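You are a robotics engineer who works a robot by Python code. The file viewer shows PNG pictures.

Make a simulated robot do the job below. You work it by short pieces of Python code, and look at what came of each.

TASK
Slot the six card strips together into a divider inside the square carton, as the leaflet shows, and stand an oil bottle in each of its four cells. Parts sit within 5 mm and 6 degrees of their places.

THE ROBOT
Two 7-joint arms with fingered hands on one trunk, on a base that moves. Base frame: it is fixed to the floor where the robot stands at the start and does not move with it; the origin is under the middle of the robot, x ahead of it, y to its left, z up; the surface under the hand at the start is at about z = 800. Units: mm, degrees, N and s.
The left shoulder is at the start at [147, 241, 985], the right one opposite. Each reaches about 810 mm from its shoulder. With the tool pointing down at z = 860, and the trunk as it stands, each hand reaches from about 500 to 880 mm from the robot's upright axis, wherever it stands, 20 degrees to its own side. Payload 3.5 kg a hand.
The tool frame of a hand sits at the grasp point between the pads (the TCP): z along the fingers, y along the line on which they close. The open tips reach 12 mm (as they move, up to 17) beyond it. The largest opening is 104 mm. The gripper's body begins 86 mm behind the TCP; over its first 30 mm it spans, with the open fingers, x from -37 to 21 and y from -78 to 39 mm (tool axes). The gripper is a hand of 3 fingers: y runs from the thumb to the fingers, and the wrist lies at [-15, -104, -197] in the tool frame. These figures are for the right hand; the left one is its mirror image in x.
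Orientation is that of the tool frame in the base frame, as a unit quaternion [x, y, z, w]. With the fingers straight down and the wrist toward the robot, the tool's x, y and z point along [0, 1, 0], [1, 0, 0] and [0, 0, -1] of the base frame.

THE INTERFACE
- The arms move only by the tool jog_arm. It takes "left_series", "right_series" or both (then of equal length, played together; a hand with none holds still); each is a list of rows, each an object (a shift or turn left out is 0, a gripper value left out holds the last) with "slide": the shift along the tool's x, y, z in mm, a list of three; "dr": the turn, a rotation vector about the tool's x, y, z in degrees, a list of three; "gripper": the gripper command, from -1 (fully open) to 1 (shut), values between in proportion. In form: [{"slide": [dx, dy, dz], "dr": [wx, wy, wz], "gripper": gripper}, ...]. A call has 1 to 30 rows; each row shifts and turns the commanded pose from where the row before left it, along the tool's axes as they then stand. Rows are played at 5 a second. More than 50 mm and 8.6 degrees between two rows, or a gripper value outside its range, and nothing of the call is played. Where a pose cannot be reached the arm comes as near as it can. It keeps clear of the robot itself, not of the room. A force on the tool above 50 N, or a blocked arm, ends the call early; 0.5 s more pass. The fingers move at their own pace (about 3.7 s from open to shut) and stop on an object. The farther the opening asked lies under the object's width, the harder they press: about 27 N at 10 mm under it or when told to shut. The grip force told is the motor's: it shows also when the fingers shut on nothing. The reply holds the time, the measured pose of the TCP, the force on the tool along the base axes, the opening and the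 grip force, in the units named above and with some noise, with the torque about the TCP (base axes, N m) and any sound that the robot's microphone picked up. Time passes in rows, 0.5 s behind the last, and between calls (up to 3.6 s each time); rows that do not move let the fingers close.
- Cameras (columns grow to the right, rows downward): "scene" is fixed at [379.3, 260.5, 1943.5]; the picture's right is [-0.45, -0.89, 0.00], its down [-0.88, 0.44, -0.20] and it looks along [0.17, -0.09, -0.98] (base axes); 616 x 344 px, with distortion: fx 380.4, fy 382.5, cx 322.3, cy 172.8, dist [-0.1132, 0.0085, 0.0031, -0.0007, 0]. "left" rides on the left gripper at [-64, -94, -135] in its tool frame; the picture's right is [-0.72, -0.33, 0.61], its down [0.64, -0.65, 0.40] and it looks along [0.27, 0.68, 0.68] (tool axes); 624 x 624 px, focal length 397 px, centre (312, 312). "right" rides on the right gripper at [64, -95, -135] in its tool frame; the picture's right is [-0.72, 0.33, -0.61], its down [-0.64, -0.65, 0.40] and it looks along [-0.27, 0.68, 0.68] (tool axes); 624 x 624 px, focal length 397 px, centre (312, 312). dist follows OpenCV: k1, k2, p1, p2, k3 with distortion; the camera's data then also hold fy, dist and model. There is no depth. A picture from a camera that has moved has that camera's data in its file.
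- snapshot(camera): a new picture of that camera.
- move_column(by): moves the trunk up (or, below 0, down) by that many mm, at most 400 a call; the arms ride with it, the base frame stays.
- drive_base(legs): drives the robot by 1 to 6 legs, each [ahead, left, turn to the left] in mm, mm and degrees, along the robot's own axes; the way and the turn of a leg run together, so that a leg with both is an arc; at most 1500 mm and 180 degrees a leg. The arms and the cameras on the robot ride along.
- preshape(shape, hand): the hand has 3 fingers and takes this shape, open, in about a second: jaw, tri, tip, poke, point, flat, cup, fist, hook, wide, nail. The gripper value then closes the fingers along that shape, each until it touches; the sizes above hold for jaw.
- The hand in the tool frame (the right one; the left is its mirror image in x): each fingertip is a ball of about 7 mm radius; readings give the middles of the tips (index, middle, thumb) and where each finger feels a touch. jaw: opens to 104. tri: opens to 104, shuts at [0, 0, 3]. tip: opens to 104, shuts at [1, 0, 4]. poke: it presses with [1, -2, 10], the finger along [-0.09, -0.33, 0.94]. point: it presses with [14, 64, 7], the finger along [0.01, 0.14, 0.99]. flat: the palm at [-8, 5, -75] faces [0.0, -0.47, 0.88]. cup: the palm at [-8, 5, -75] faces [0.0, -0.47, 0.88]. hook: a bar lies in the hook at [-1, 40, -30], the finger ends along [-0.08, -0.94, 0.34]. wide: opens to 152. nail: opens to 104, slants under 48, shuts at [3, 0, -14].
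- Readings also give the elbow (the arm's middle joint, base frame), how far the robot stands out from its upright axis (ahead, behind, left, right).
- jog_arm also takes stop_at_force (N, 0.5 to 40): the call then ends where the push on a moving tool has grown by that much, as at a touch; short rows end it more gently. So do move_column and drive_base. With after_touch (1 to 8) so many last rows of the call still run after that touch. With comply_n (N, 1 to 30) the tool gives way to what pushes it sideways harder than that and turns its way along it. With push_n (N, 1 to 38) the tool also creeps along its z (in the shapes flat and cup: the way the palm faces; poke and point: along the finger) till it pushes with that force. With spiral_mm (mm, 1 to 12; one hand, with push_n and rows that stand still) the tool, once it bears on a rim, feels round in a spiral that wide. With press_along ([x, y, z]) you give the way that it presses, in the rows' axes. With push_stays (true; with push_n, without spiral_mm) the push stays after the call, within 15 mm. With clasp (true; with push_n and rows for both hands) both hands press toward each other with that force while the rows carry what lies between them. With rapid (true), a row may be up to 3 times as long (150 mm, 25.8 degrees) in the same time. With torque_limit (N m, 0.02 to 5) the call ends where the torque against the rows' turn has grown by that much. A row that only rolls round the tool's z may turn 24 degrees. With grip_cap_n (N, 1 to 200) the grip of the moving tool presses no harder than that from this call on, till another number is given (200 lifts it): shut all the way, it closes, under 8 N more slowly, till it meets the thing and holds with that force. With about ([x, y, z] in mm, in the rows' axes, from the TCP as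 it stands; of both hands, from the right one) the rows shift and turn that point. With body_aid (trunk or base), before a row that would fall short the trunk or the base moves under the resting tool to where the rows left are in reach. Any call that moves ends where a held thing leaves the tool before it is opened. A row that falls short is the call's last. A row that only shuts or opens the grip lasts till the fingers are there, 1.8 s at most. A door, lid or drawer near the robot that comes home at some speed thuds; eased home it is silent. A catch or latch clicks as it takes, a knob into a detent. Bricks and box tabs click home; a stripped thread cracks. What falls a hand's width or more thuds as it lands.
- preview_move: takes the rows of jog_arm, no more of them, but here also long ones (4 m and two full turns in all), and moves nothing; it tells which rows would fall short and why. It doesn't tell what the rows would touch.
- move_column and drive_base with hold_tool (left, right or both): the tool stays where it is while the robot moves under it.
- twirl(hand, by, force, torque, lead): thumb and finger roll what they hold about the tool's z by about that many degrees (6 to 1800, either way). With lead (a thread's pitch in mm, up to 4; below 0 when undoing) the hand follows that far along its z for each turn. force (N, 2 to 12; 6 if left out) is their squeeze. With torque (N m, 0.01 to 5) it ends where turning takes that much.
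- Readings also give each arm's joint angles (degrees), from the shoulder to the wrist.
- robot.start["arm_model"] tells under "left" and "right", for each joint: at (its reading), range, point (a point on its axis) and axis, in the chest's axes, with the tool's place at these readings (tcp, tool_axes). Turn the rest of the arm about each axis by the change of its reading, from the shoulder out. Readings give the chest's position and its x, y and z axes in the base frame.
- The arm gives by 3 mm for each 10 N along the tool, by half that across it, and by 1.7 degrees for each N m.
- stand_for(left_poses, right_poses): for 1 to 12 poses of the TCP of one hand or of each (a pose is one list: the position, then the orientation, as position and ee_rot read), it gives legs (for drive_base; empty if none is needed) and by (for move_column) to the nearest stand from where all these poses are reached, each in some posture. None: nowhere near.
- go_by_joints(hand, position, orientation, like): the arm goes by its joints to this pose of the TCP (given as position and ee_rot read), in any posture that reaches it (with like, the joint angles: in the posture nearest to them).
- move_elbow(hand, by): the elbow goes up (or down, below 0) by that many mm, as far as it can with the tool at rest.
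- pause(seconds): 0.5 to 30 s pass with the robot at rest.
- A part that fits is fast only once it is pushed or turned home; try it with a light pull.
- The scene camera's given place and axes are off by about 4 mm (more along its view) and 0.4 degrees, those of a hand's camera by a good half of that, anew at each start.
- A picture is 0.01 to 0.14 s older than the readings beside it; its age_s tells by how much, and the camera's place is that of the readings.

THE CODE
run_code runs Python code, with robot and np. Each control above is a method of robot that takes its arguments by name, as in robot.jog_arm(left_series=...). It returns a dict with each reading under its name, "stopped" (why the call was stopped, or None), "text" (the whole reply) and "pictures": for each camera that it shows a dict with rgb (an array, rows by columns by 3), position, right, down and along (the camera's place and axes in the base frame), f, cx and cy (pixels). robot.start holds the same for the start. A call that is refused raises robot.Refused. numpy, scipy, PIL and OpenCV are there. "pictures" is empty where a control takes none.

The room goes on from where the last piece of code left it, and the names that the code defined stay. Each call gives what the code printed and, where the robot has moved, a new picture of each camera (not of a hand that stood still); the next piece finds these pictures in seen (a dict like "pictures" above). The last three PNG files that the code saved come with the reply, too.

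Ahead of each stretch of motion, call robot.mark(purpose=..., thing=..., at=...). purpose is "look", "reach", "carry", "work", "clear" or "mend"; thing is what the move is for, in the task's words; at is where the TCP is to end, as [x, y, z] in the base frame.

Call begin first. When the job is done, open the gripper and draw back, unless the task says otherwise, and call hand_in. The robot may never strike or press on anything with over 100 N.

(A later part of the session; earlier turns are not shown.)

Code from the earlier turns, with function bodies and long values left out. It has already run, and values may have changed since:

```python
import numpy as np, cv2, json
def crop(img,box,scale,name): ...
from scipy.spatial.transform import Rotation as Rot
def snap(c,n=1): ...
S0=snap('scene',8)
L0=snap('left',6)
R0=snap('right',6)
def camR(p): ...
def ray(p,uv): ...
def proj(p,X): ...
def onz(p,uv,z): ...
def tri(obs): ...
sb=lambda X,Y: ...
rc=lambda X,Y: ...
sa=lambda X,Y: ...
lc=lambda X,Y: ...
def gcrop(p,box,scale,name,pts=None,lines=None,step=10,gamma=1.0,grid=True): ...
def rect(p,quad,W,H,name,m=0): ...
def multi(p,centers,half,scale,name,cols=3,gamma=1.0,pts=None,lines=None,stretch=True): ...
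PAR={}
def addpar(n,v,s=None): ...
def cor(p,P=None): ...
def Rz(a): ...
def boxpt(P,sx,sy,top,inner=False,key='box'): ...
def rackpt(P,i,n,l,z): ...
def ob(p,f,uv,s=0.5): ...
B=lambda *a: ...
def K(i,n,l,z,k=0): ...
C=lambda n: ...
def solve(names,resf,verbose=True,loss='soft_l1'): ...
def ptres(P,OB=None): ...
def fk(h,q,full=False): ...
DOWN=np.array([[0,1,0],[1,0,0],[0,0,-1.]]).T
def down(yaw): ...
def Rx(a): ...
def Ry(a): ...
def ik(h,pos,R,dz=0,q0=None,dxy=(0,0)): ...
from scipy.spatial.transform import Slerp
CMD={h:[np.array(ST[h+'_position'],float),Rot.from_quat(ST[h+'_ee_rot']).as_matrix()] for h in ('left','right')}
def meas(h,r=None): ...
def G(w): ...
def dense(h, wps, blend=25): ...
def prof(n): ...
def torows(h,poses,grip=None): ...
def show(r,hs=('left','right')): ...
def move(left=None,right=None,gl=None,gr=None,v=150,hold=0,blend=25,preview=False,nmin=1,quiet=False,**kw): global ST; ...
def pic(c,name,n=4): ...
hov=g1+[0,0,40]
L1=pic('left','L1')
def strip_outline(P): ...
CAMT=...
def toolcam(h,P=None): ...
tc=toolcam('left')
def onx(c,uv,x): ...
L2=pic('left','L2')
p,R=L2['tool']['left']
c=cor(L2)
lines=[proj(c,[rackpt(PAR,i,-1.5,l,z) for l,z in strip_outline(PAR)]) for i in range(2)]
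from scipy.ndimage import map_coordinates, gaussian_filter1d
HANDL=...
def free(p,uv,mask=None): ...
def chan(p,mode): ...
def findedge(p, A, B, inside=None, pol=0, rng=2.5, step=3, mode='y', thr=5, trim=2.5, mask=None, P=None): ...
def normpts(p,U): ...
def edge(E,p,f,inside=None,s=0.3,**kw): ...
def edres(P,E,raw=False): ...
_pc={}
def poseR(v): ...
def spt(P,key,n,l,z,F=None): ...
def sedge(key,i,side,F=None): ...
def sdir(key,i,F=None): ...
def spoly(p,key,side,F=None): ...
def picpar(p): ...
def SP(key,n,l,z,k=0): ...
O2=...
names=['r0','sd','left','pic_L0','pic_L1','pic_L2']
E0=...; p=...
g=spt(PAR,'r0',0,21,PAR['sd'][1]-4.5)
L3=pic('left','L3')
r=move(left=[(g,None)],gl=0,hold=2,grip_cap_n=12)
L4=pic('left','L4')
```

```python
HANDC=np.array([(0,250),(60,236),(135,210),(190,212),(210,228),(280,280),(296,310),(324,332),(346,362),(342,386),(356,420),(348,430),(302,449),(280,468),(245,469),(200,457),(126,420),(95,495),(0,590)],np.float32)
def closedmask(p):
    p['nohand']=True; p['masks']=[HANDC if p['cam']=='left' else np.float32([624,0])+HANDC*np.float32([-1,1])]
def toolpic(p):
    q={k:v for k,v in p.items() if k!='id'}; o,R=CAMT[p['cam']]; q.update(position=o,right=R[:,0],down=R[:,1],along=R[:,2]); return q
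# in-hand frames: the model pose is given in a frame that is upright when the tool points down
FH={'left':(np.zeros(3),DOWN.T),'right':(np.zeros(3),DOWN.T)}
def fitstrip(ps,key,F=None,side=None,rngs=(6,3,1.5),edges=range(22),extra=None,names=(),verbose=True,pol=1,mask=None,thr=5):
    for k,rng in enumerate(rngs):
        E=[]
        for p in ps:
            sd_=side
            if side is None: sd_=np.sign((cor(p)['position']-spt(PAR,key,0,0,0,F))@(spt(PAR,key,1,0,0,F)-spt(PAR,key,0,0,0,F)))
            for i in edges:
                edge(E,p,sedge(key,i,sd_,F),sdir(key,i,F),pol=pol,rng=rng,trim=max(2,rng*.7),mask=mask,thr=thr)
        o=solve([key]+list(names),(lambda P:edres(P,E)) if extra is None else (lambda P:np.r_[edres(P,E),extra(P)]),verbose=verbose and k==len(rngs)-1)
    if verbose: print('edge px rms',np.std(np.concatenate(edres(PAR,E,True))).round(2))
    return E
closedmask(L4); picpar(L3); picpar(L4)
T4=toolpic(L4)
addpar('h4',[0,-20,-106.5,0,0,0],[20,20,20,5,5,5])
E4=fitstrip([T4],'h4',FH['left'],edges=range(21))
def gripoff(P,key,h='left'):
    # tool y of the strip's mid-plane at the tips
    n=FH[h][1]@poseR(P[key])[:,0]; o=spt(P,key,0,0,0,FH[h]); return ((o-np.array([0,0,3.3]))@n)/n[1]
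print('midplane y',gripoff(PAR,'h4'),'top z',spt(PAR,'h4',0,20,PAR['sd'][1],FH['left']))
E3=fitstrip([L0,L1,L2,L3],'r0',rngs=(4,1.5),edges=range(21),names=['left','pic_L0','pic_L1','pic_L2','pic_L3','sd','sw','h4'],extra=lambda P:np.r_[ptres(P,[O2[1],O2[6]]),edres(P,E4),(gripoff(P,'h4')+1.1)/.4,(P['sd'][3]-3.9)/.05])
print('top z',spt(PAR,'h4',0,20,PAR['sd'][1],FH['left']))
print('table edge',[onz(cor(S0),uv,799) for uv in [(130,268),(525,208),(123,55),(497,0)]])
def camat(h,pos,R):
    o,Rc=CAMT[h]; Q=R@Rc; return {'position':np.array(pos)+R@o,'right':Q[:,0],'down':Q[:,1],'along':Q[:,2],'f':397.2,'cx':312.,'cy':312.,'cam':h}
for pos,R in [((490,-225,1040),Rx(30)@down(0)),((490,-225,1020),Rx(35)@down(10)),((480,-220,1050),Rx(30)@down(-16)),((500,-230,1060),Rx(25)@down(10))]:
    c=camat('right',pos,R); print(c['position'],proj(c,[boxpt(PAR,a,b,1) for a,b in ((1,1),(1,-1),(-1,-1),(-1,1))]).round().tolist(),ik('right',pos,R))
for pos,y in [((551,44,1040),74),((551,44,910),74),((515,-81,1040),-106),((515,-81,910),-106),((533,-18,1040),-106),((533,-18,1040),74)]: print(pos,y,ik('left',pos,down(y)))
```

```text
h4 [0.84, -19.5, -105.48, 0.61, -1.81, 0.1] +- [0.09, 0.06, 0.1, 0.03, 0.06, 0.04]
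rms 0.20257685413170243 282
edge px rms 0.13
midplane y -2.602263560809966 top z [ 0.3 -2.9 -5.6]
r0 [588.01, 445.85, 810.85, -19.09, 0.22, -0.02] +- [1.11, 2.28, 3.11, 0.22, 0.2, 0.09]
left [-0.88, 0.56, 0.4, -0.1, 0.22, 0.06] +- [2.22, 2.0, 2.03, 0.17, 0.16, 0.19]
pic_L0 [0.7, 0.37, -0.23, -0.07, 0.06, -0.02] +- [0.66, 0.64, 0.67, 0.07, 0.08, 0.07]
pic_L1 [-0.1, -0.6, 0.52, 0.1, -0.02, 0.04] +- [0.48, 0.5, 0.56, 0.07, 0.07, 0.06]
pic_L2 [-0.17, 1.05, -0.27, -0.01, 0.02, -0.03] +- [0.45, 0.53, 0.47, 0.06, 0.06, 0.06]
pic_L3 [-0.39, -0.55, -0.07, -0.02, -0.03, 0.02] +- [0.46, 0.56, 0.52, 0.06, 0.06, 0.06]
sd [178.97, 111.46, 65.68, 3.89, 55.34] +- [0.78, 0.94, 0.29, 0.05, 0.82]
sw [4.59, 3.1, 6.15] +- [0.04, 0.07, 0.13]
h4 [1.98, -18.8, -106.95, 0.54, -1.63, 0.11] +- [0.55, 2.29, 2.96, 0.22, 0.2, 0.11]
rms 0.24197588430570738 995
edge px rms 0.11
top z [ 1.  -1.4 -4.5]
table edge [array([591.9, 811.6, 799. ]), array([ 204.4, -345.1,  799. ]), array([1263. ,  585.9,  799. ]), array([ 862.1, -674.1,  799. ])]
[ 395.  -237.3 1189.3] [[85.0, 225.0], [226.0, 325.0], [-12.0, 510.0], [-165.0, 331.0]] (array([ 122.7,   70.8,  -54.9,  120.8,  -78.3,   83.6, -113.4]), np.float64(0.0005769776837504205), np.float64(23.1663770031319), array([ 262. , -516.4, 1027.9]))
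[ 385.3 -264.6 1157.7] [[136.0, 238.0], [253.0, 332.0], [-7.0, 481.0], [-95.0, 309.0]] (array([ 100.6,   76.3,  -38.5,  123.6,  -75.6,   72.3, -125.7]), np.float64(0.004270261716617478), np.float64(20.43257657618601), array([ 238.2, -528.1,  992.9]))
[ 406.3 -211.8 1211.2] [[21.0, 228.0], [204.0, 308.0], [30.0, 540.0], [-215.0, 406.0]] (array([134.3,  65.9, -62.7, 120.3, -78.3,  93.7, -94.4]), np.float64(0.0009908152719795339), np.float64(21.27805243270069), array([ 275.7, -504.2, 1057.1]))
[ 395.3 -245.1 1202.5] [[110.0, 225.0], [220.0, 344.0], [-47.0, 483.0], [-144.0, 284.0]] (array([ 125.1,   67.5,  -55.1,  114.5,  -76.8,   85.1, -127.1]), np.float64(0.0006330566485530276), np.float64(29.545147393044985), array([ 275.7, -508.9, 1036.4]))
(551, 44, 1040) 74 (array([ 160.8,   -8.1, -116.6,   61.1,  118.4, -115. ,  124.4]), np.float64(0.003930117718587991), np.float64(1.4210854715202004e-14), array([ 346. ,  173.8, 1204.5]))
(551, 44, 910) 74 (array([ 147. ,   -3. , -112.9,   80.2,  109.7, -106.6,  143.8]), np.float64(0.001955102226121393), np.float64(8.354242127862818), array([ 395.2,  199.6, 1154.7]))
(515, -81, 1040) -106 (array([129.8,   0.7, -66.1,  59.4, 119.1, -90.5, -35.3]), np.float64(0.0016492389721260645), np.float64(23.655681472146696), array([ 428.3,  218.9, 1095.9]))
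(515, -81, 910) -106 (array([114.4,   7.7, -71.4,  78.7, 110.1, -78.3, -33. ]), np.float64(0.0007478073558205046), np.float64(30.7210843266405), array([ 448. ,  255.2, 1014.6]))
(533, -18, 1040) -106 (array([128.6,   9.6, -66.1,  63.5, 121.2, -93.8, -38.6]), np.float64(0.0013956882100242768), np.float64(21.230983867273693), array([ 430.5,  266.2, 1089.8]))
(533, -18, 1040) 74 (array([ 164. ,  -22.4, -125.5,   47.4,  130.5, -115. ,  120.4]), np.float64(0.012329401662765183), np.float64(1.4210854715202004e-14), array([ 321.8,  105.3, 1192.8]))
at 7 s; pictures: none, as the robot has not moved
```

```python
poses=[('left',(784,399,918),down(-19)),('left',(784,399,965),down(-19)),('left',(551,44,1040),down(74)),('left',(551,44,910),down(74)),('left',(533,-18,1040),down(74)),('left',(535,-87,1040),down(-106)),('left',(535,-87,910),down(-106)),
('left',(560,230,1080),Rx(-90)@down(0)),('right',(560,130,1080),Rx(90)@down(0)),('right',(470,0,1040),down(-16)),('right',(470,0,910),down(-16)),('right',(595,-36,1040),down(-16)),('right',(595,-36,910),down(-16)),('right',(456,-377,905),down(-16)),('right',(777,-80,905),down(-16))]
for dz in (0,100,180):
    print(dz)
    for h,p,R in poses:
        q,e,m,el=ik(h,p,R,dz); print(h,p,q,'err %.1f margin %.0f'%(e,m),el)
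def pose7(p,R): return list(map(float,p))+Rot.from_matrix(R).as_quat().tolist()
print(robot.stand_for(left_poses=[pose7(p,R) for h,p,R in poses if h=='left'],right_poses=[pose7(p,R) for h,p,R in poses if h=='right'])['text'])
def prev(h,wps):
    print(robot.preview_move(**{h+'_series':torows(h,[(np.array(p,float),R) for p,R in wps])})['text'])
prev('left',[((594,464,1045),down(-19)),((551,44,1045),down(74)),((551,44,910),down(74))])
```

```text
0
left (784, 399, 918) [123.6  25.6 -86.4  11.3 103.5 -70.2 -34.6] err 7.6 margin 9 [ 423.5  346.3 1051.6]
left (784, 399, 965) [127.6  25.1 -80.1  11.3  95.8 -73.  -32.8] err 14.8 margin 9 [ 418.1  344.2 1073.7]
left (551, 44, 1040) [ 160.8   -8.1 -116.6   61.1  118.4 -115.   124.4] err 0.0 margin 0 [ 346.   173.8 1204.5]
left (551, 44, 910) [ 147.    -3.  -112.9   80.2  109.7 -106.6  143.8] err 0.0 margin 8 [ 395.2  199.6 1154.7]
left (533, -18, 1040) [ 164.   -22.4 -125.5   47.4  130.5 -115.   120.4] err 0.0 margin 0 [ 321.8  105.3 1192.8]
left (535, -87, 1040) [130.8  -3.3 -66.7  49.7 118.8 -92.5 -40.7] err 0.0 margin 20 [ 424.3  198.2 1099.7]
left (535, -87, 910) [114.9   4.9 -71.6  71.3 110.6 -79.6 -37.4] err 0.0 margin 28 [ 448.   240.1 1017.3]
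left (560, 230, 1080) [ 58.9  69.  -10.5 112.9 122.2 -39.3  59.4] err 0.0 margin 31 [238.6 521.4 915.2]
right (560, 130, 1080) [  90.    13.9  -51.5  114.6 -149.3   51.5  -51.4] err 0.0 margin 15 [ 431.7 -290.1  897.4]
right (470, 0, 1040) [156.9  10.  -87.   99.7 -79.3 102.5 -76.9] err 0.0 margin 13 [ 355.  -263.6 1205.3]
right (470, 0, 910) [146.4   9.1 -95.8 116.1 -90.1  94.1 -60. ] err 0.0 margin 21 [ 394.3 -259.1 1160.1]
right (595, -36, 1040) [149.1  11.7 -93.1  81.2 -90.7  96.7 -97.8] err 0.0 margin 18 [ 384.1 -272.2 1172. ]
right (595, -36, 910) [ 138.1   15.1  -99.5   97.9 -100.9   89.2  -82.6] err 0.0 margin 26 [ 414.1 -290.7 1119.5]
right (456, -377, 905) [  55.   102.1  -10.8  137.3  -97.6   79.7 -119.1] err 0.0 margin 7 [ 137.5 -535.4 1050.2]
right (777, -80, 905) [ 125.3    0.8  -96.4   39.2 -106.4   75.9 -123.7] err 0.0 margin 24 [ 439.8 -215.1 1059.4]
100
left (784, 399, 918) [107.8  27.4 -49.4  18.2  71.9 -67.6 -34.9] err 0.0 margin 16 [ 424.9  361.4 1090.5]
left (784, 399, 965) [117.   25.8 -73.3  11.4  93.1 -68.1 -36.4] err 2.0 margin 9 [ 427.6  348.1 1125.4]
left (551, 44, 1040) [ 149.9   -3.3 -112.2   77.2  111.4 -109.   140.5] err 0.0 margin 6 [ 385.9  197.9 1267.3]
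left (551, 44, 910) [ 135.1   -3.2 -115.3   85.2  101.4 -101.   153. ] err 0.0 margin 14 [ 424.9  199.  1198.6]
left (533, -18, 1040) [ 148.5  -14.1 -109.4   66.5  113.2 -112.4  141.8] err 0.0 margin 3 [ 378.9  142.2 1253.9]
left (535, -87, 1040) [118.4   3.6 -70.5  68.1 112.8 -82.1 -37.5] err 0.0 margin 27 [ 445.4  233.8 1136. ]
left (535, -87, 910) [103.4   7.1 -75.   76.7 102.5 -72.7 -39.6] err 0.0 margin 30 [ 447.8  251.3 1055.2]
left (560, 230, 1080) [ 35.5  60.1   1.2 114.9 120.4 -39.   45.5] err 0.0 margin 29 [212.4 503.5 949.2]
right (560, 130, 1080) [  62.7    6.2  -42.2  116.5 -154.8   48.7  -74.8] err 0.0 margin 9 [ 364.2 -252.6  876.2]
right (470, 0, 1040) [148.9   9.9 -93.2 113.3 -87.   95.8 -63.7] err 0.0 margin 19 [ 385.4 -262.8 1271.8]
right (470, 0, 910) [ 136.5    5.2 -105.8  121.1 -102.9   89.7  -48.8] err 0.0 margin 23 [ 422.9 -239.2 1211.1]
right (595, -36, 1040) [140.8  14.8 -97.8  95.2 -98.1  90.8 -85.7] err 0.0 margin 24 [ 407.4 -289.  1232.8]
right (595, -36, 910) [ 128.1   14.7 -105.6  102.7 -112.2   84.6  -73.6] err 0.0 margin 30 [ 434.2 -289.  1168.1]
right (456, -377, 905) [  59.1  102.1  -39.   143.  -119.3   66.8 -109.3] err 0.0 margin 1 [ 136.  -538.1 1136.1]
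right (777, -80, 905) [ 116.4    4.2  -99.7   47.5 -112.9   69.2 -114.3] err 0.0 margin 27 [ 448.5 -233.3 1111.5]
180
left (784, 399, 918) [103.6  26.1 -72.6  11.8  98.3 -56.7 -41.5] err 0.4 margin 10 [ 428.4  349.6 1139.5]
left (784, 399, 965) [103.9  28.4 -51.2  20.1  74.7 -64.3 -34.9] err 0.0 margin 18 [ 422.7  365.4 1151.3]
left (551, 44, 1040) [ 141.5   -3.  -114.2   83.6  106.1 -103.3  148.8] err 0.0 margin 12 [ 410.5  200.  1309.6]
left (551, 44, 910) [ 122.5   -3.5 -115.8   84.1   91.   -99.7  157.5] err 0.0 margin 15 [ 442.4  197.5 1215.2]
left (533, -18, 1040) [ 139.7  -13.5 -111.2   73.5  108.2 -106.7  150.2] err 0.0 margin 8 [ 403.   145.3 1296.1]
left (535, -87, 1040) [109.2   6.3 -73.4  75.  106.7 -75.9 -38.1] err 0.0 margin 29 [ 449.5  247.4 1166.2]
left (535, -87, 910) [ 94.1   7.  -76.7  75.5  95.9 -68.4 -43.9] err 0.0 margin 30 [ 438.5  250.8 1085.9]
left (560, 230, 1080) [ 26.4  49.2   4.1 111.5 118.  -43.5  33.5] err 0.0 margin 33 [194.2 471.4 974.9]
right (560, 130, 1080) [  46.7    2.5  -37.9  113.1 -151.8   40.5  -93.8] err 0.0 margin 12 [ 298.8 -234.8  904.7]
right (470, 0, 1040) [ 141.8    7.4 -100.6  119.5  -96.1   91.5  -54.1] err 0.0 margin 23 [ 408.9 -250.2 1318.1]
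right (470, 0, 910) [ 125.8    2.  -113.7  120.  -115.1   88.9  -42.6] err 0.0 margin 24 [ 441.7 -223.5 1233.8]
right (595, -36, 1040) [ 133.4   15.1 -102.6  101.2 -106.3   86.7  -77.8] err 0.0 margin 28 [ 424.7 -291.1 1275.4]
right (595, -36, 910) [ 118.5   13.4 -110.   101.7 -122.5   81.8  -68.7] err 0.0 margin 33 [ 444.9 -282.9 1197. ]
right (456, -377, 905) [  49.7   97.3  -48.9  141.2 -140.    60.9 -100. ] err 0.0 margin 3 [ 154.9 -541.2 1190.6]
right (777, -80, 905) [ 108.4    3.1 -101.9   45.2 -118.1   62.8 -110.6] err 0.0 margin 26 [ 448.8 -227.5 1148.1]
legs: None
by: None
left hand would fall short: row 2, 3 (row 2: the arm would meet the other arm; short by 8.0 mm and 2.0 degrees; the last pose is in reach with the trunk moved by 50.0 mm; with body_aid the robot looks for a place from which the rows are in reach)
left fingertips at the last pose, as now bent (base frame): [[557.0, 48.0, 906.0], [542.0, 52.0, 907.0], [549.0, 36.0, 909.0]]
at 7 s; pictures: scene
```

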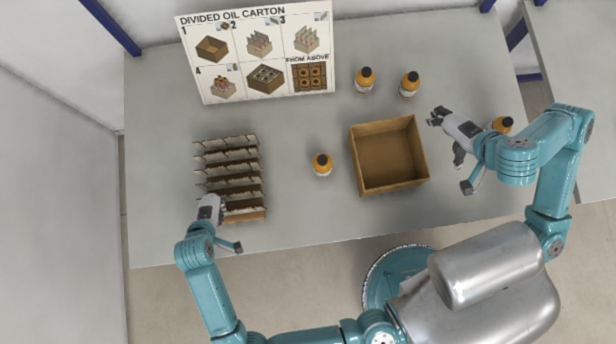

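```python
robot.mark(purpose='carry',thing='first card strip',at=[552,-24,909])
r=move(left=[(CMD['left'][0]+[0,0,32],None)],v=70)
L5=pic('left','L5'); closedmask(L5)
addpar('h5',PAR['h4'],[20,20,20,5,5,5]); E5=fitstrip([toolpic(L5)],'h5',FH['left'])
if r['stopped'] is None and r['left_grip_width']>1:
    before={h:meas(h) for h in CMD}
    r=robot.move_column(by=130); ST=r
    for h in CMD: CMD[h][0]=CMD[h][0]+[0,0,130]
    show(r); print(r['chest position'],r['chest axes'])
for pos,R in [((500,-225,1060),Rx(32)@down(20)),((500,-225,1070),Rx(40)@down(15)),((510,-215,1080),Rx(42)@down(5)),((510,-215,1080),Rx(42)@Ry(10)@down(15)),((480,-215,1080),Rx(42)@Ry(10)@down(15))]:
    c=camat('right',pos,R); print(c['position'],proj(c,[boxpt(PAR,a,b,1) for a,b in ((1,1),(1,-1),(-1,-1),(-1,1))]+[(533,-18,1045)]).round().tolist(),ik('right',pos,R))
```

```text
t 8.7 stopped None {}
left [593.1 463.4 950.6] dp [-0.8 -1.5 -1. ] drot [-0.13, 0.19, -0.06] F [-0.4, -0.1, 0.2] T [-0.01, -0.03, -0.04] w 2.2 gf 12.5 [[-6.5, 6.2, 3.9], [11.5, 5.4, 3.2], [-0.1, -7.6, 2.4]] {'left_touch': [[-5.5, 0.8, 3.1], [10.8, 1.0, 2.7], [0.0, -3.0, 0.9]]} q [130.1, 74.2, -83.1, 82.0, 98.4, -79.6, -9.5]
h5 [-7.17, -16.07, -107.33, 2.37, 3.56, 1.69] +- [0.06, 0.06, 0.09, 0.03, 0.05, 0.04]
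rms 0.2994735884876538 404
edge px rms 0.17
t 10.7 stopped None {}
left [ 594.2  465.5 1080.4] dp [ 0.3  0.6 -1.2] drot [0.16, -0.03, 0.28] F [1.4, -0.7, -0.1] T [0.0, 0.01, 0.0] w 2.6 gf 12.2 [[-6.4, 5.7, 2.6], [10.1, 6.2, 4.7], [-0.1, -7.6, 2.4]] {'left_touch': [[-6.3, 1.2, 3.2], [11.6, 0.6, 2.8], [0.7, -3.0, 2.1]]} q [94.6, 57.9, -40.9, 67.8, 77.3, -91.6, -14.8]
right [ 466.6  -81.9 1252.7] dp [1.1 0.8 0.1] drot [0.08, 0.24, -0.16] F [-0.2, 0.3, 0.3] T [-0.02, 0.02, -0.04] w 103.5 gf 0.0 [[6.4, 57.4, 3.3], [-11.6, 58.5, 4.4], [-0.2, -58.6, 1.7]] {} q [136.1, 21.3, -66.6, 90.2, -92.4, 112.5, -112.0]
[74.8, 0.0, 1121.9] [[0.9789, 0.0, -0.2043], [0.0, 1.0, -0.0001], [0.2043, 0.0001, 0.9789]]
[ 388.8 -273.4 1189.6] [[163.0, 269.0], [251.0, 378.0], [-12.0, 486.0], [-53.0, 308.0], [87.0, 215.0]] (array([  73.8,   72.4,  -40.2,  117.9,  -82.8,   58.8, -147. ]), np.float64(0.0009514189454595303), np.float64(24.9725382775612), array([ 201. , -522.3, 1085.9]))
[ 391.7 -283.6 1197.7] [[163.0, 305.0], [262.0, 398.0], [23.0, 543.0], [-37.0, 377.0], [79.0, 268.0]] (array([  63.4,   71.9,  -29.2,  117.9,  -81.6,   57.4, -141.4]), np.float64(0.000765637329606936), np.float64(26.05100757160919), array([ 193.9, -522.8, 1071. ]))
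[ 409.8 -264.4 1217.8] [[143.0, 318.0], [263.0, 403.0], [51.0, 597.0], [-51.0, 432.0], [51.0, 310.0]] (array([  84.9,   73.4,  -51.6,  117.8,  -83.9,   55.8, -126.2]), np.float64(0.002181786276916604), np.float64(26.17367360388174), array([ 202.6, -523.2, 1103.7]))
[ 426.8 -289.2 1218.1] [[207.0, 298.0], [298.0, 397.0], [80.0, 531.0], [34.0, 371.0], [117.0, 279.0]] (array([  72.7,   63. ,  -34. ,  106.3,  -74.7,   68.9, -146.2]), np.float64(0.0009636016366519848), np.float64(25.825912056890843), array([ 238. , -502. , 1065.1]))
[ 396.8 -289.2 1218.1] [[225.0, 286.0], [317.0, 377.0], [118.0, 497.0], [63.0, 354.0], [150.0, 261.0]] (array([  66.1,   66.6,  -27.1,  113.3,  -73.8,   68.4, -143.3]), np.float64(0.0007827100200317062), np.float64(28.717887393402123), array([ 216.2, -512.2, 1061.8]))
at 11 s; pictures: scene, right, left
```

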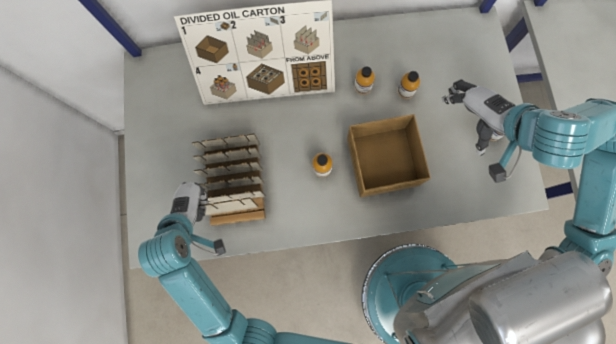

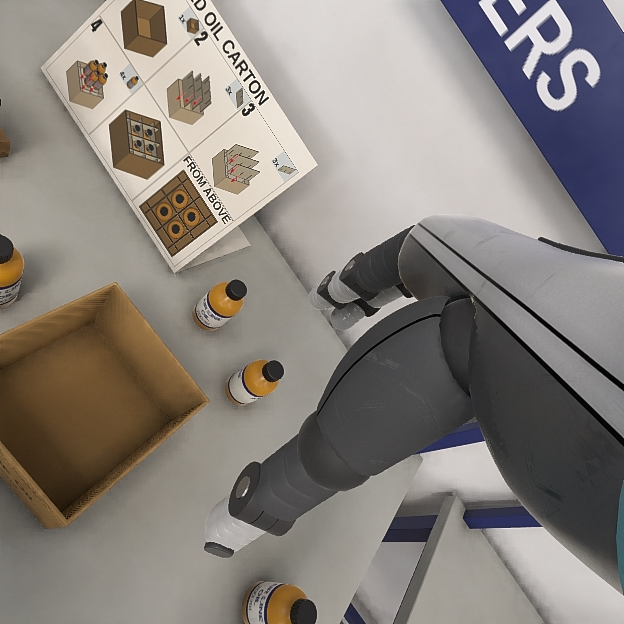

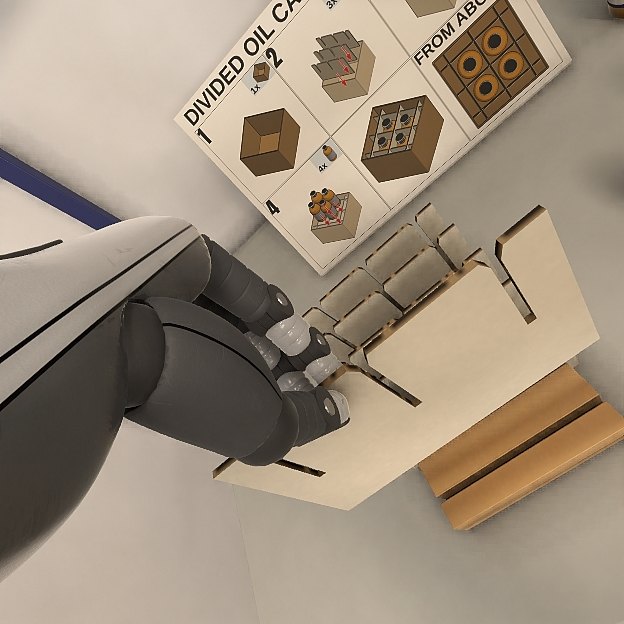

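```python
L6=pic('left','L6'); closedmask(L6); R1=pic('right','R1'); R1['nohand']=True; picpar(R1); picpar(L6); picpar(L5)
S1=snap('scene',8); S1['cam']='scene'
addpar('h6',PAR['h5'],[20,20,20,5,5,5]); T6=toolpic(L6); E6=fitstrip([T6],'h6',FH['left'])
print(gripoff(PAR,'h5'),gripoff(PAR,'h6'))
o=solve(['r0','left','pic_L0','pic_L1','pic_L2','pic_L3','sd','sw','h4','h5','h6'],lambda P:np.r_[edres(P,E3+E4+E5+E6),ptres(P,[O2[1],O2[6]]),(gripoff(P,'h4')+1.1)/.5,(gripoff(P,'h6')+1.1)/.5,(P['sd'][3]-3.95)/.05])
def bedge(a,b,key='box'): return lambda P:(boxpt(P,*a,key=key),boxpt(P,*b,key=key))
CO=[(1,1),(1,-1),(-1,-1),(-1,1)]
def boxlines(p,key='box'):
    c=cor(p); l=[proj(c,[boxpt(PAR,*CO[i%4],t,inn,key) for i in range(5)]) for t,inn in ((1,0),(1,1),(0,0),(0,1))]
    return l+[proj(c,[boxpt(PAR,*q,0,0,key),boxpt(PAR,*q,1,0,key)]) for q in CO]
gcrop(R1,(0,260,240,540),4.5,'a.png',lines=boxlines(R1))
gcrop(L6,(200,190,624,530),3,'b.png',lines=[spoly(T6,'h6',-1,FH['left'])])
```

```text
h6 [-8.61, -18.16, -106.73, 0.34, 4.0, 0.39] +- [0.06, 0.06, 0.08, 0.03, 0.04, 0.04]
rms 0.20406739705027663 409
edge px rms 0.12
-1.3678263174764742 -1.4875343925351798
r0 [588.19, 445.86, 810.34, -19.1, 0.23, -0.02] +- [1.09, 2.25, 2.81, 0.22, 0.19, 0.09]
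left [-0.63, 0.73, 0.82, -0.1, 0.22, 0.06] +- [2.13, 1.98, 1.81, 0.17, 0.16, 0.19]
pic_L0 [0.73, 0.37, -0.24, -0.07, 0.06, -0.02] +- [0.67, 0.64, 0.67, 0.07, 0.08, 0.07]
pic_L1 [-0.09, -0.6, 0.51, 0.1, -0.02, 0.04] +- [0.48, 0.5, 0.56, 0.07, 0.07, 0.06]
pic_L2 [-0.19, 1.06, -0.27, -0.01, 0.02, -0.02] +- [0.45, 0.53, 0.47, 0.06, 0.06, 0.06]
pic_L3 [-0.4, -0.54, -0.06, -0.02, -0.03, 0.01] +- [0.47, 0.56, 0.52, 0.06, 0.06, 0.06]
sd [178.97, 111.44, 65.69, 3.94, 55.33] +- [0.77, 0.55, 0.28, 0.05, 0.33]
sw [4.59, 3.08, 6.22] +- [0.03, 0.05, 0.1]
h4 [2.14, -18.76, -107.45, 0.54, -1.63, 0.11] +- [0.52, 2.26, 2.65, 0.22, 0.19, 0.11]
h5 [-7.01, -16.03, -107.84, 2.36, 3.56, 1.69] +- [0.51, 2.26, 2.64, 0.22, 0.19, 0.11]
h6 [-8.45, -18.11, -107.23, 0.33, 4.0, 0.38] +- [0.51, 2.26, 2.64, 0.22, 0.19, 0.11]
rms 0.247788822836971 1809
at 11 s; pictures: a.png, b.png
```

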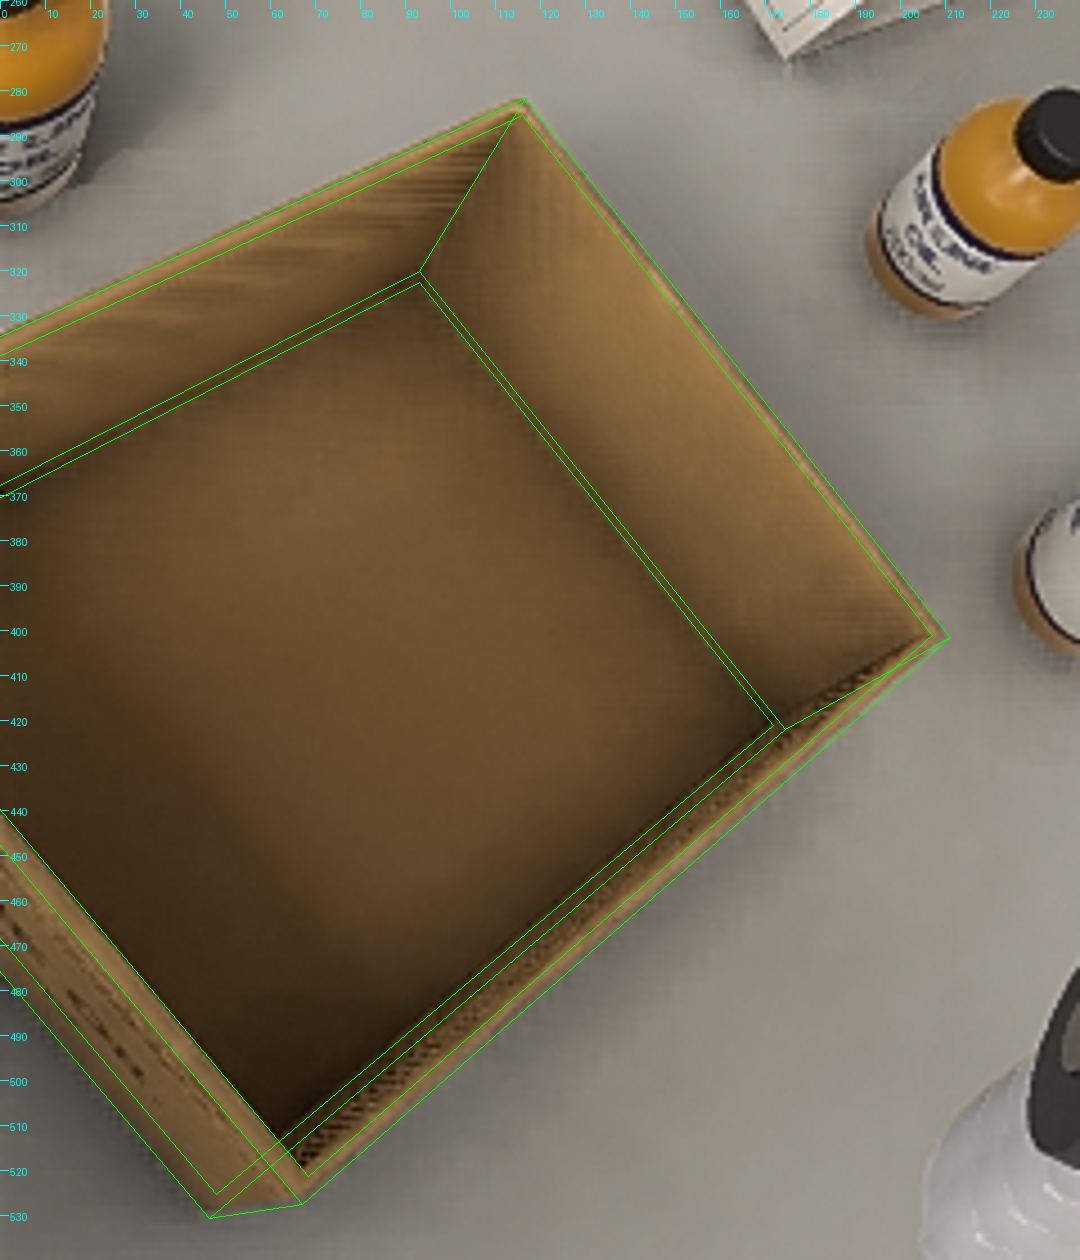

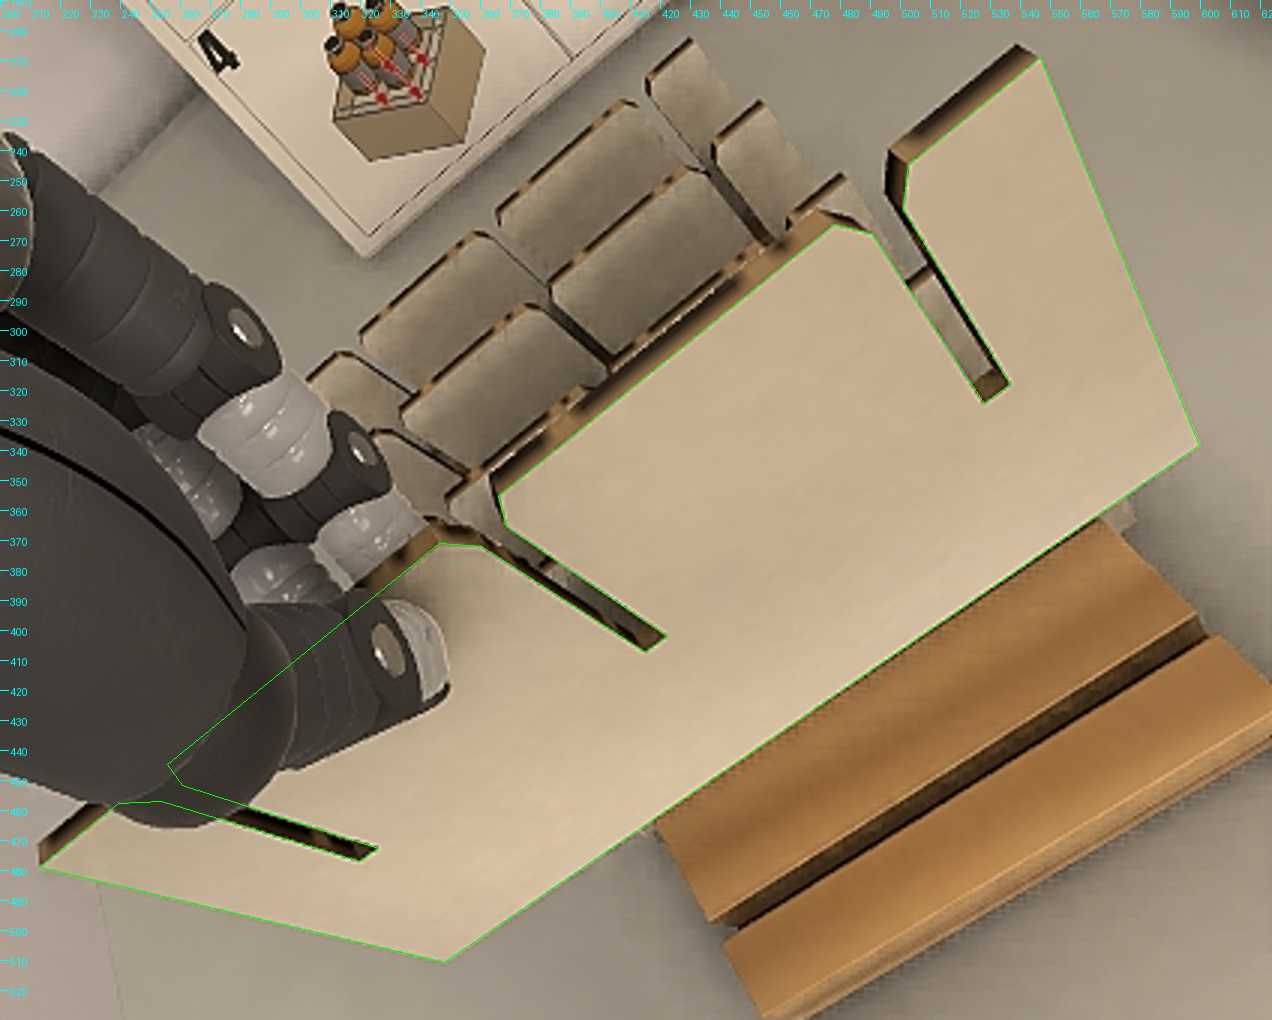

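```python
def toolfor(X,Rs,hk,h='left'):
    Rh=FH[h][1]@poseR(PAR[hk]); R=Rs@Rh.T; return np.array(X)-R@(FH[h][1]@PAR[hk][:3]),R
bx=PAR['box']; tgt=toolfor([bx[0],bx[1],948],Rz(bx[2]-90),'h6'); print(tgt[0])
RW=((500,-220,1080),Rx(42)@Ry(10)@down(15))
mid=CMD['left'][0]+.62*(tgt[0]-CMD['left'][0]); Rm=Slerp([0,1],Rot.from_matrix([CMD['left'][1],tgt[1]]))(.62).as_matrix()
move(left=[tgt],right=[RW],v=200,preview=True)
r=move(left=[(mid,Rm)],right=[RW],gr=30,v=180)
L7=pic('left','L7'); closedmask(L7); R2=pic('right','R2'); picpar(L7); picpar(R2)
addpar('h7',PAR['h6'],[20,20,20,5,5,5]); T7=toolpic(L7); E7=fitstrip([T7],'h7',FH['left'])
gcrop(R2,(0,230,340,570),3.5,'a.png',lines=boxlines(R2))
```

```text
[ 550.5  -24.7 1055.4]
19 every row is in reach
left fingertips at the last pose, as now bent (base frame): [[543.0, -29.0, 1053.0], [559.0, -34.0, 1052.0], [553.0, -17.0, 1053.0]]
right fingertips at the last pose, as now bent (base frame): [[553.0, -195.0, 1085.0], [558.0, -206.0, 1073.0], [444.0, -236.0, 1076.0]]
t 14.0 stopped None {}
left [ 566.9  162.9 1065.5] dp [-0.1  1.5  0.1] drot [0.06, -0.03, 0.06] F [1.1, -0.5, 0.3] T [0.0, -0.04, 0.02] w 2.6 gf 12.0 [[-6.4, 5.7, 2.6], [10.1, 6.2, 4.7], [1.1, -8.3, 2.4]] {'left_touch': [[-6.1, 0.5, 2.9], [11.6, 1.5, 2.5], [1.0, -3.6, 1.9]]} q [91.5, 32.8, -42.6, 80.3, 93.5, -95.0, -26.9]
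right [ 500.8 -218.3 1080.2] dp [0.8 1.7 0.2] drot [-0.08, -0.26, 0.13] F [-0.1, 0.8, 1.3] T [0.02, -0.01, 0.01] w 30.5 gf 0.1 [[5.5, 22.3, 4.2], [-10.8, 22.5, 3.5], [-0.3, -23.0, 3.4]] {} q [84.5, 70.5, -51.0, 107.9, -67.0, 60.9, -149.3]
h7 [-8.75, -18.16, -107.13, 0.28, 4.16, 0.38] +- [0.06, 0.06, 0.08, 0.03, 0.05, 0.04]
rms 0.4211486937901148 398
edge px rms 0.19
at 14 s; pictures: scene, right, left, a.png
```

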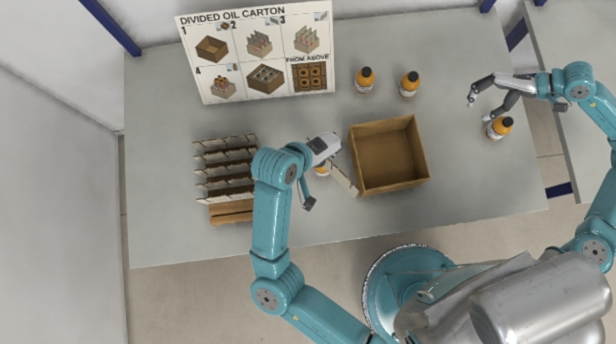

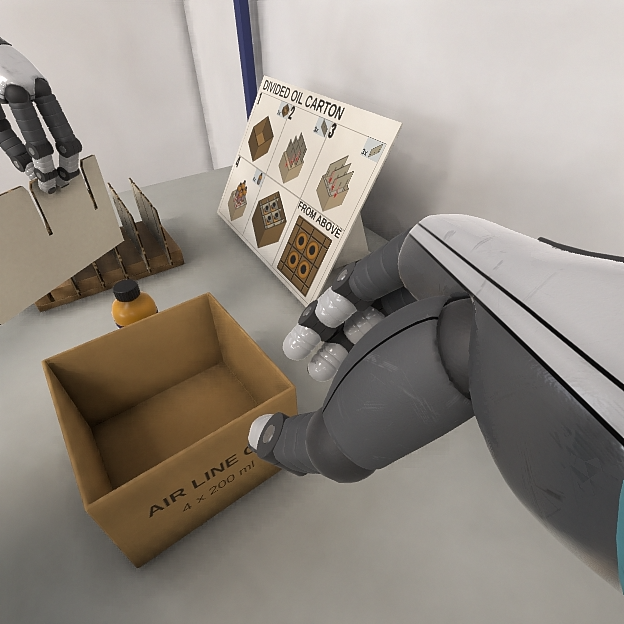

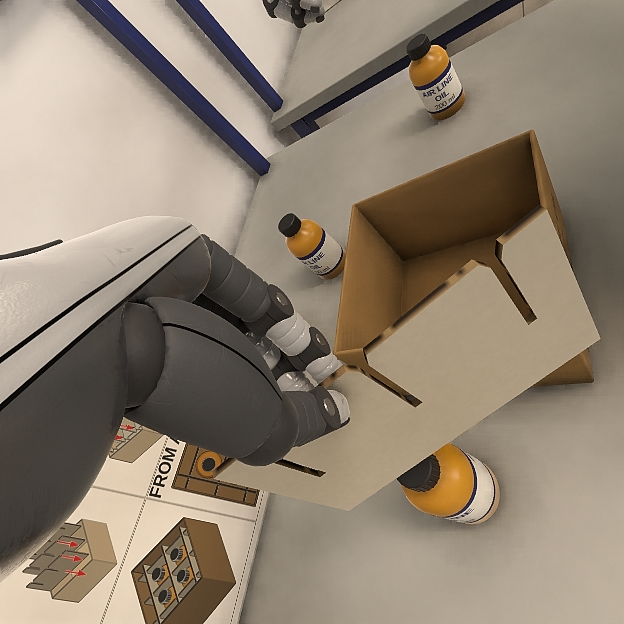

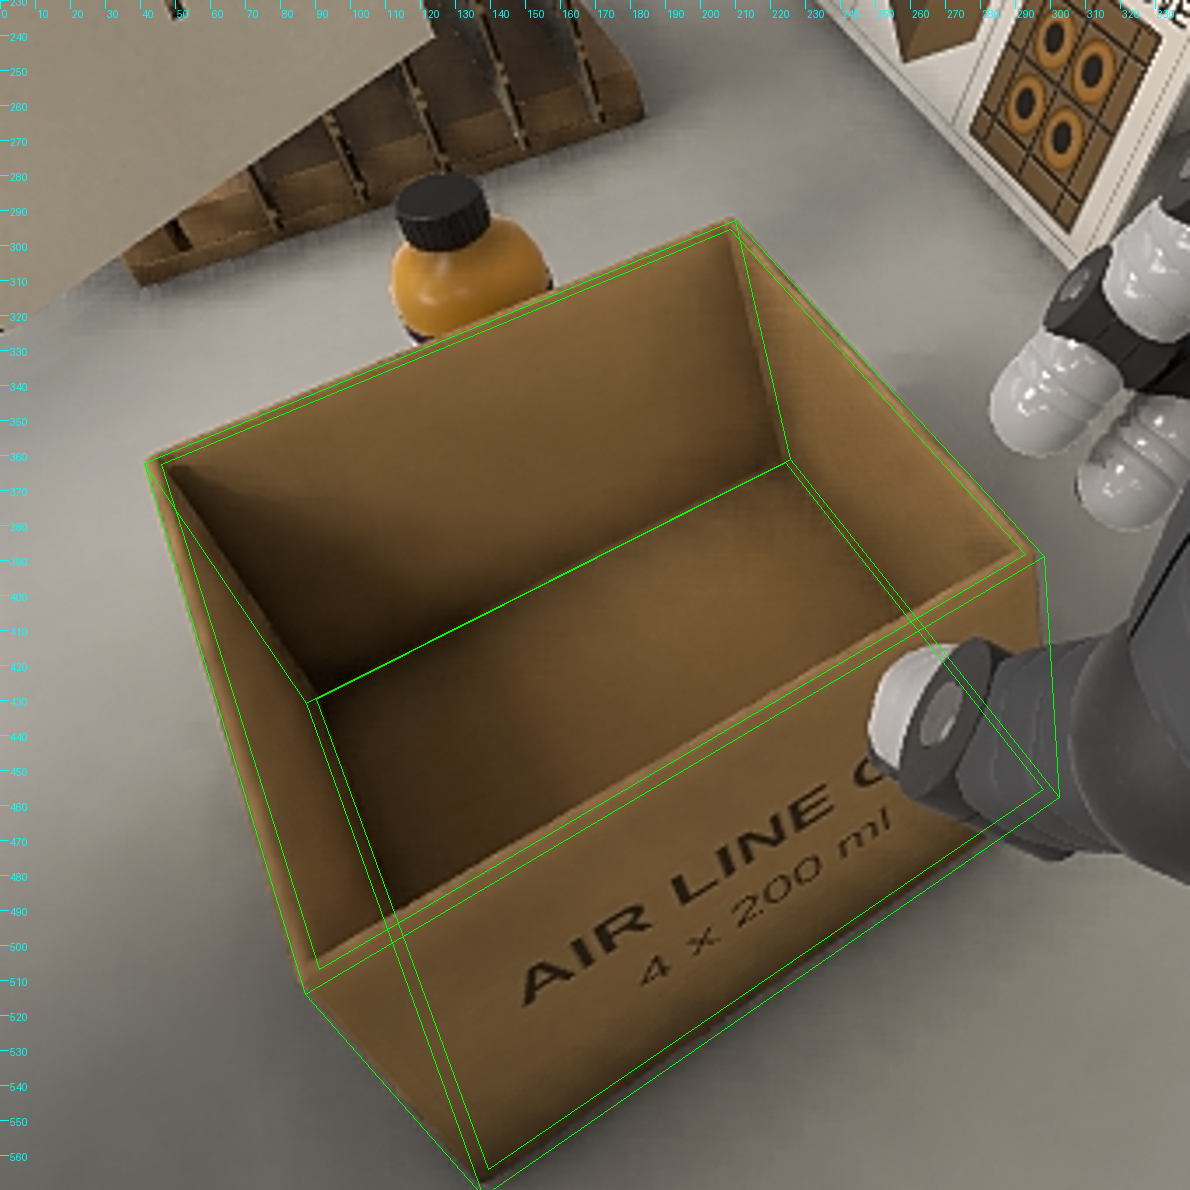

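```python
def boxedges(E,p,rng,key='box',mask=None,s=.4):
    c=cor(p); R=Rz(PAR[key][2]); W,H,t=PAR['boxdim']; o=R.T@(c['position']-np.r_[PAR[key][:2],0])
    nrm=[np.array([1,0,0.]),np.array([0,-1,0.]),np.array([-1,0,0.]),np.array([0,1,0.])]
    dist=[o@n-W/2 for n in nrm]; kw=dict(rng=rng,mask=mask,trim=6,s=s,step=4)
    for i in range(4):
        a,b=CO[i],CO[(i+1)%4]; n=R@nrm[i]
        if dist[i]<-3: edge(E,p,bedge((*a,1,0),(*b,1,0),key),-n,pol=-1,mode='b',**kw)
        if dist[i]>15:
            edge(E,p,bedge((*a,0,0),(*b,0,0),key),np.array([0,0,1.]),pol=-1,mode='b',**{**kw,'s':s*1.5})
        if dist[i]>0: edge(E,p,bedge((*a,1,1),(*b,1,1),key),n,pol=1,mode='y',thr=4,**kw)
        j=(i+1)%4
        if dist[i]*dist[j]<0 and min(abs(dist[i]),abs(dist[j]))>15:
            ins=-(R@nrm[j]) if dist[i]>0 else -n
            edge(E,p,bedge((*b,0,0),(*b,1,0),key),ins,pol=-1,mode='b',**kw)
def hull(p,key,F=None,pad=4):
    U=np.vstack([spoly(p,key,s,F) for s in (-1,1)]); U=np.vstack([U+[a,b] for a in (-pad,pad) for b in (-pad,pad)])
    return cv2.convexHull(np.float32(U))[:,0]
def toolF(p,P):
    # pose of the tool that carries the camera of picture p
    c=cor(p,P); t=toolcam(p['cam'],P); R=camR(c)@camR(t).T; return c['position']-R@t['position'],R
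def heldF(p,P):
    o,R=toolF(p,P); return o,R@FH[p['cam']][1]
_hc={}
def hedge(own,key,i,side):
    def f(P):
        k=(own['id'],tuple(P[own['cam']]),tuple(P[own['id']]))
        if k not in _hc:
            if len(_hc)>3000:_hc.clear()
            _hc[k]=heldF(own,P)
        return sedge(key,i,side,_hc[k])(P)
    return f
OPENR=[(624,240),(430,205),(330,262),(305,300),(330,335),(340,360),(310,415),(235,465),(198,540),(220,565),(300,530),(400,470),(470,430),(624,600)]
R0['masks']=[OPENR];R1['masks']=[OPENR]; R2['masks']=[[(240,405),(320,405),(320,490),(240,460)],[(105,270),(165,270),(165,335),(105,335)]]
L7['masks']=[HANDC,hull(T7,'h7',FH['left'])]
import time; t0=time.time()
NB=['box','boxdim','zt','scene','right','left','pic_R0','pic_R1','pic_R2','pic_L7']
LP=(PAR['left'].copy(),np.array([1.5,1.5,1.0,.17,.16,.19]))
for rng in (5,2):
    EB=[]
    for p in (R0,R1,R2,L7,S1): boxedges(EB,p,rng if p is not S1 else 2)
    o=solve(NB,lambda P:np.r_[edres(P,EB),(P['left']-LP[0])/LP[1]],verbose=rng==2)
print(time.time()-t0,[(e[0].get('id','S'),round(float(np.mean(r_)),2),round(float(np.std(r_)),2)) for e,r_ in zip(EB,edres(PAR,EB,True))])
gcrop(R2,(0,230,340,580),3.5,'a.png',lines=boxlines(R2),pts=np.vstack([e[2] for e in EB if e[0] is R2]))
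gcrop(L7,(310,110,624,400),4,'b.png',lines=boxlines(L7),pts=np.vstack([e[2] for e in EB if e[0] is L7]))
```

```text
box [532.36, -17.32, -16.08] +- [1.44, 1.02, 0.14]
boxdim [187.8, 123.25, 3.69] +- [0.71, 0.78, 0.17]
zt [801.91] +- [1.72]
scene [-4.86, -1.65, -4.86, -0.03, -0.2, 0.26] +- [3.86, 3.41, 4.0, 0.19, 0.2, 0.27]
right [1.48, -1.85, -0.51, -0.15, -0.15, -0.2] +- [1.37, 1.46, 1.39, 0.11, 0.11, 0.14]
left [0.44, 0.02, 0.83, 0.06, 0.04, 0.13] +- [1.22, 1.09, 0.86, 0.12, 0.11, 0.11]
pic_R0 [-0.15, -0.66, -0.37, 0.01, -0.03, -0.02] +- [0.58, 0.6, 0.58, 0.07, 0.07, 0.07]
pic_R1 [0.22, 0.26, 0.39, -0.01, 0.04, -0.05] +- [0.58, 0.6, 0.56, 0.07, 0.07, 0.07]
pic_R2 [0.04, 0.21, -0.05, -0.02, -0.03, 0.06] +- [0.63, 0.59, 0.63, 0.07, 0.07, 0.07]
pic_L7 [0.26, -0.15, 0.05, 0.04, -0.03, 0.02] +- [0.7, 0.67, 0.67, 0.08, 0.08, 0.08]
rms 0.45400462049465834 875
1.1274383068084717 [('pic_R0', 0.08, 0.32), ('pic_R0', -0.39, 0.47), ('pic_R0', -0.46, 0.31), ('pic_R0', -0.11, 0.38), ('pic_R0', -0.13, 0.1), ('pic_R0', 0.02, 0.11), ('pic_R1', -0.02, 0.83), ('pic_R1', 0.13, 1.28), ('pic_R1', -0.04, 0.2), ('pic_R1', -0.16, 0.36), ('pic_R1', -0.02, 0.1), ('pic_R1', -0.0, 0.1), ('pic_R2', -0.16, 0.18), ('pic_R2', 0.03, 0.18), ('pic_R2', -0.0, 0.14), ('pic_R2', 0.34, 0.51), ('pic_R2', -0.39, 0.33), ('pic_R2', 0.23, 0.08), ('pic_L7', -0.17, 0.61), ('pic_L7', 0.16, 0.1), ('pic_L7', 0.02, 0.04), ('pic_L7', -0.48, 0.32), ('pic_L7', 0.12, 0.13), ('pic_L7', 0.15, 0.13), ('pic_L7', 0.01, 0.11), ('S', 0.1, 1.08), ('S', 0.06, 0.11), ('S', 0.23, 0.05), ('S', 0.66, 0.83), ('S', -0.04, 0.13), ('S', -0.17, 0.27), ('S', 0.25, 0.09), ('S', -0.24, 0.02)]
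at 14 s; pictures: a.png, b.png
```

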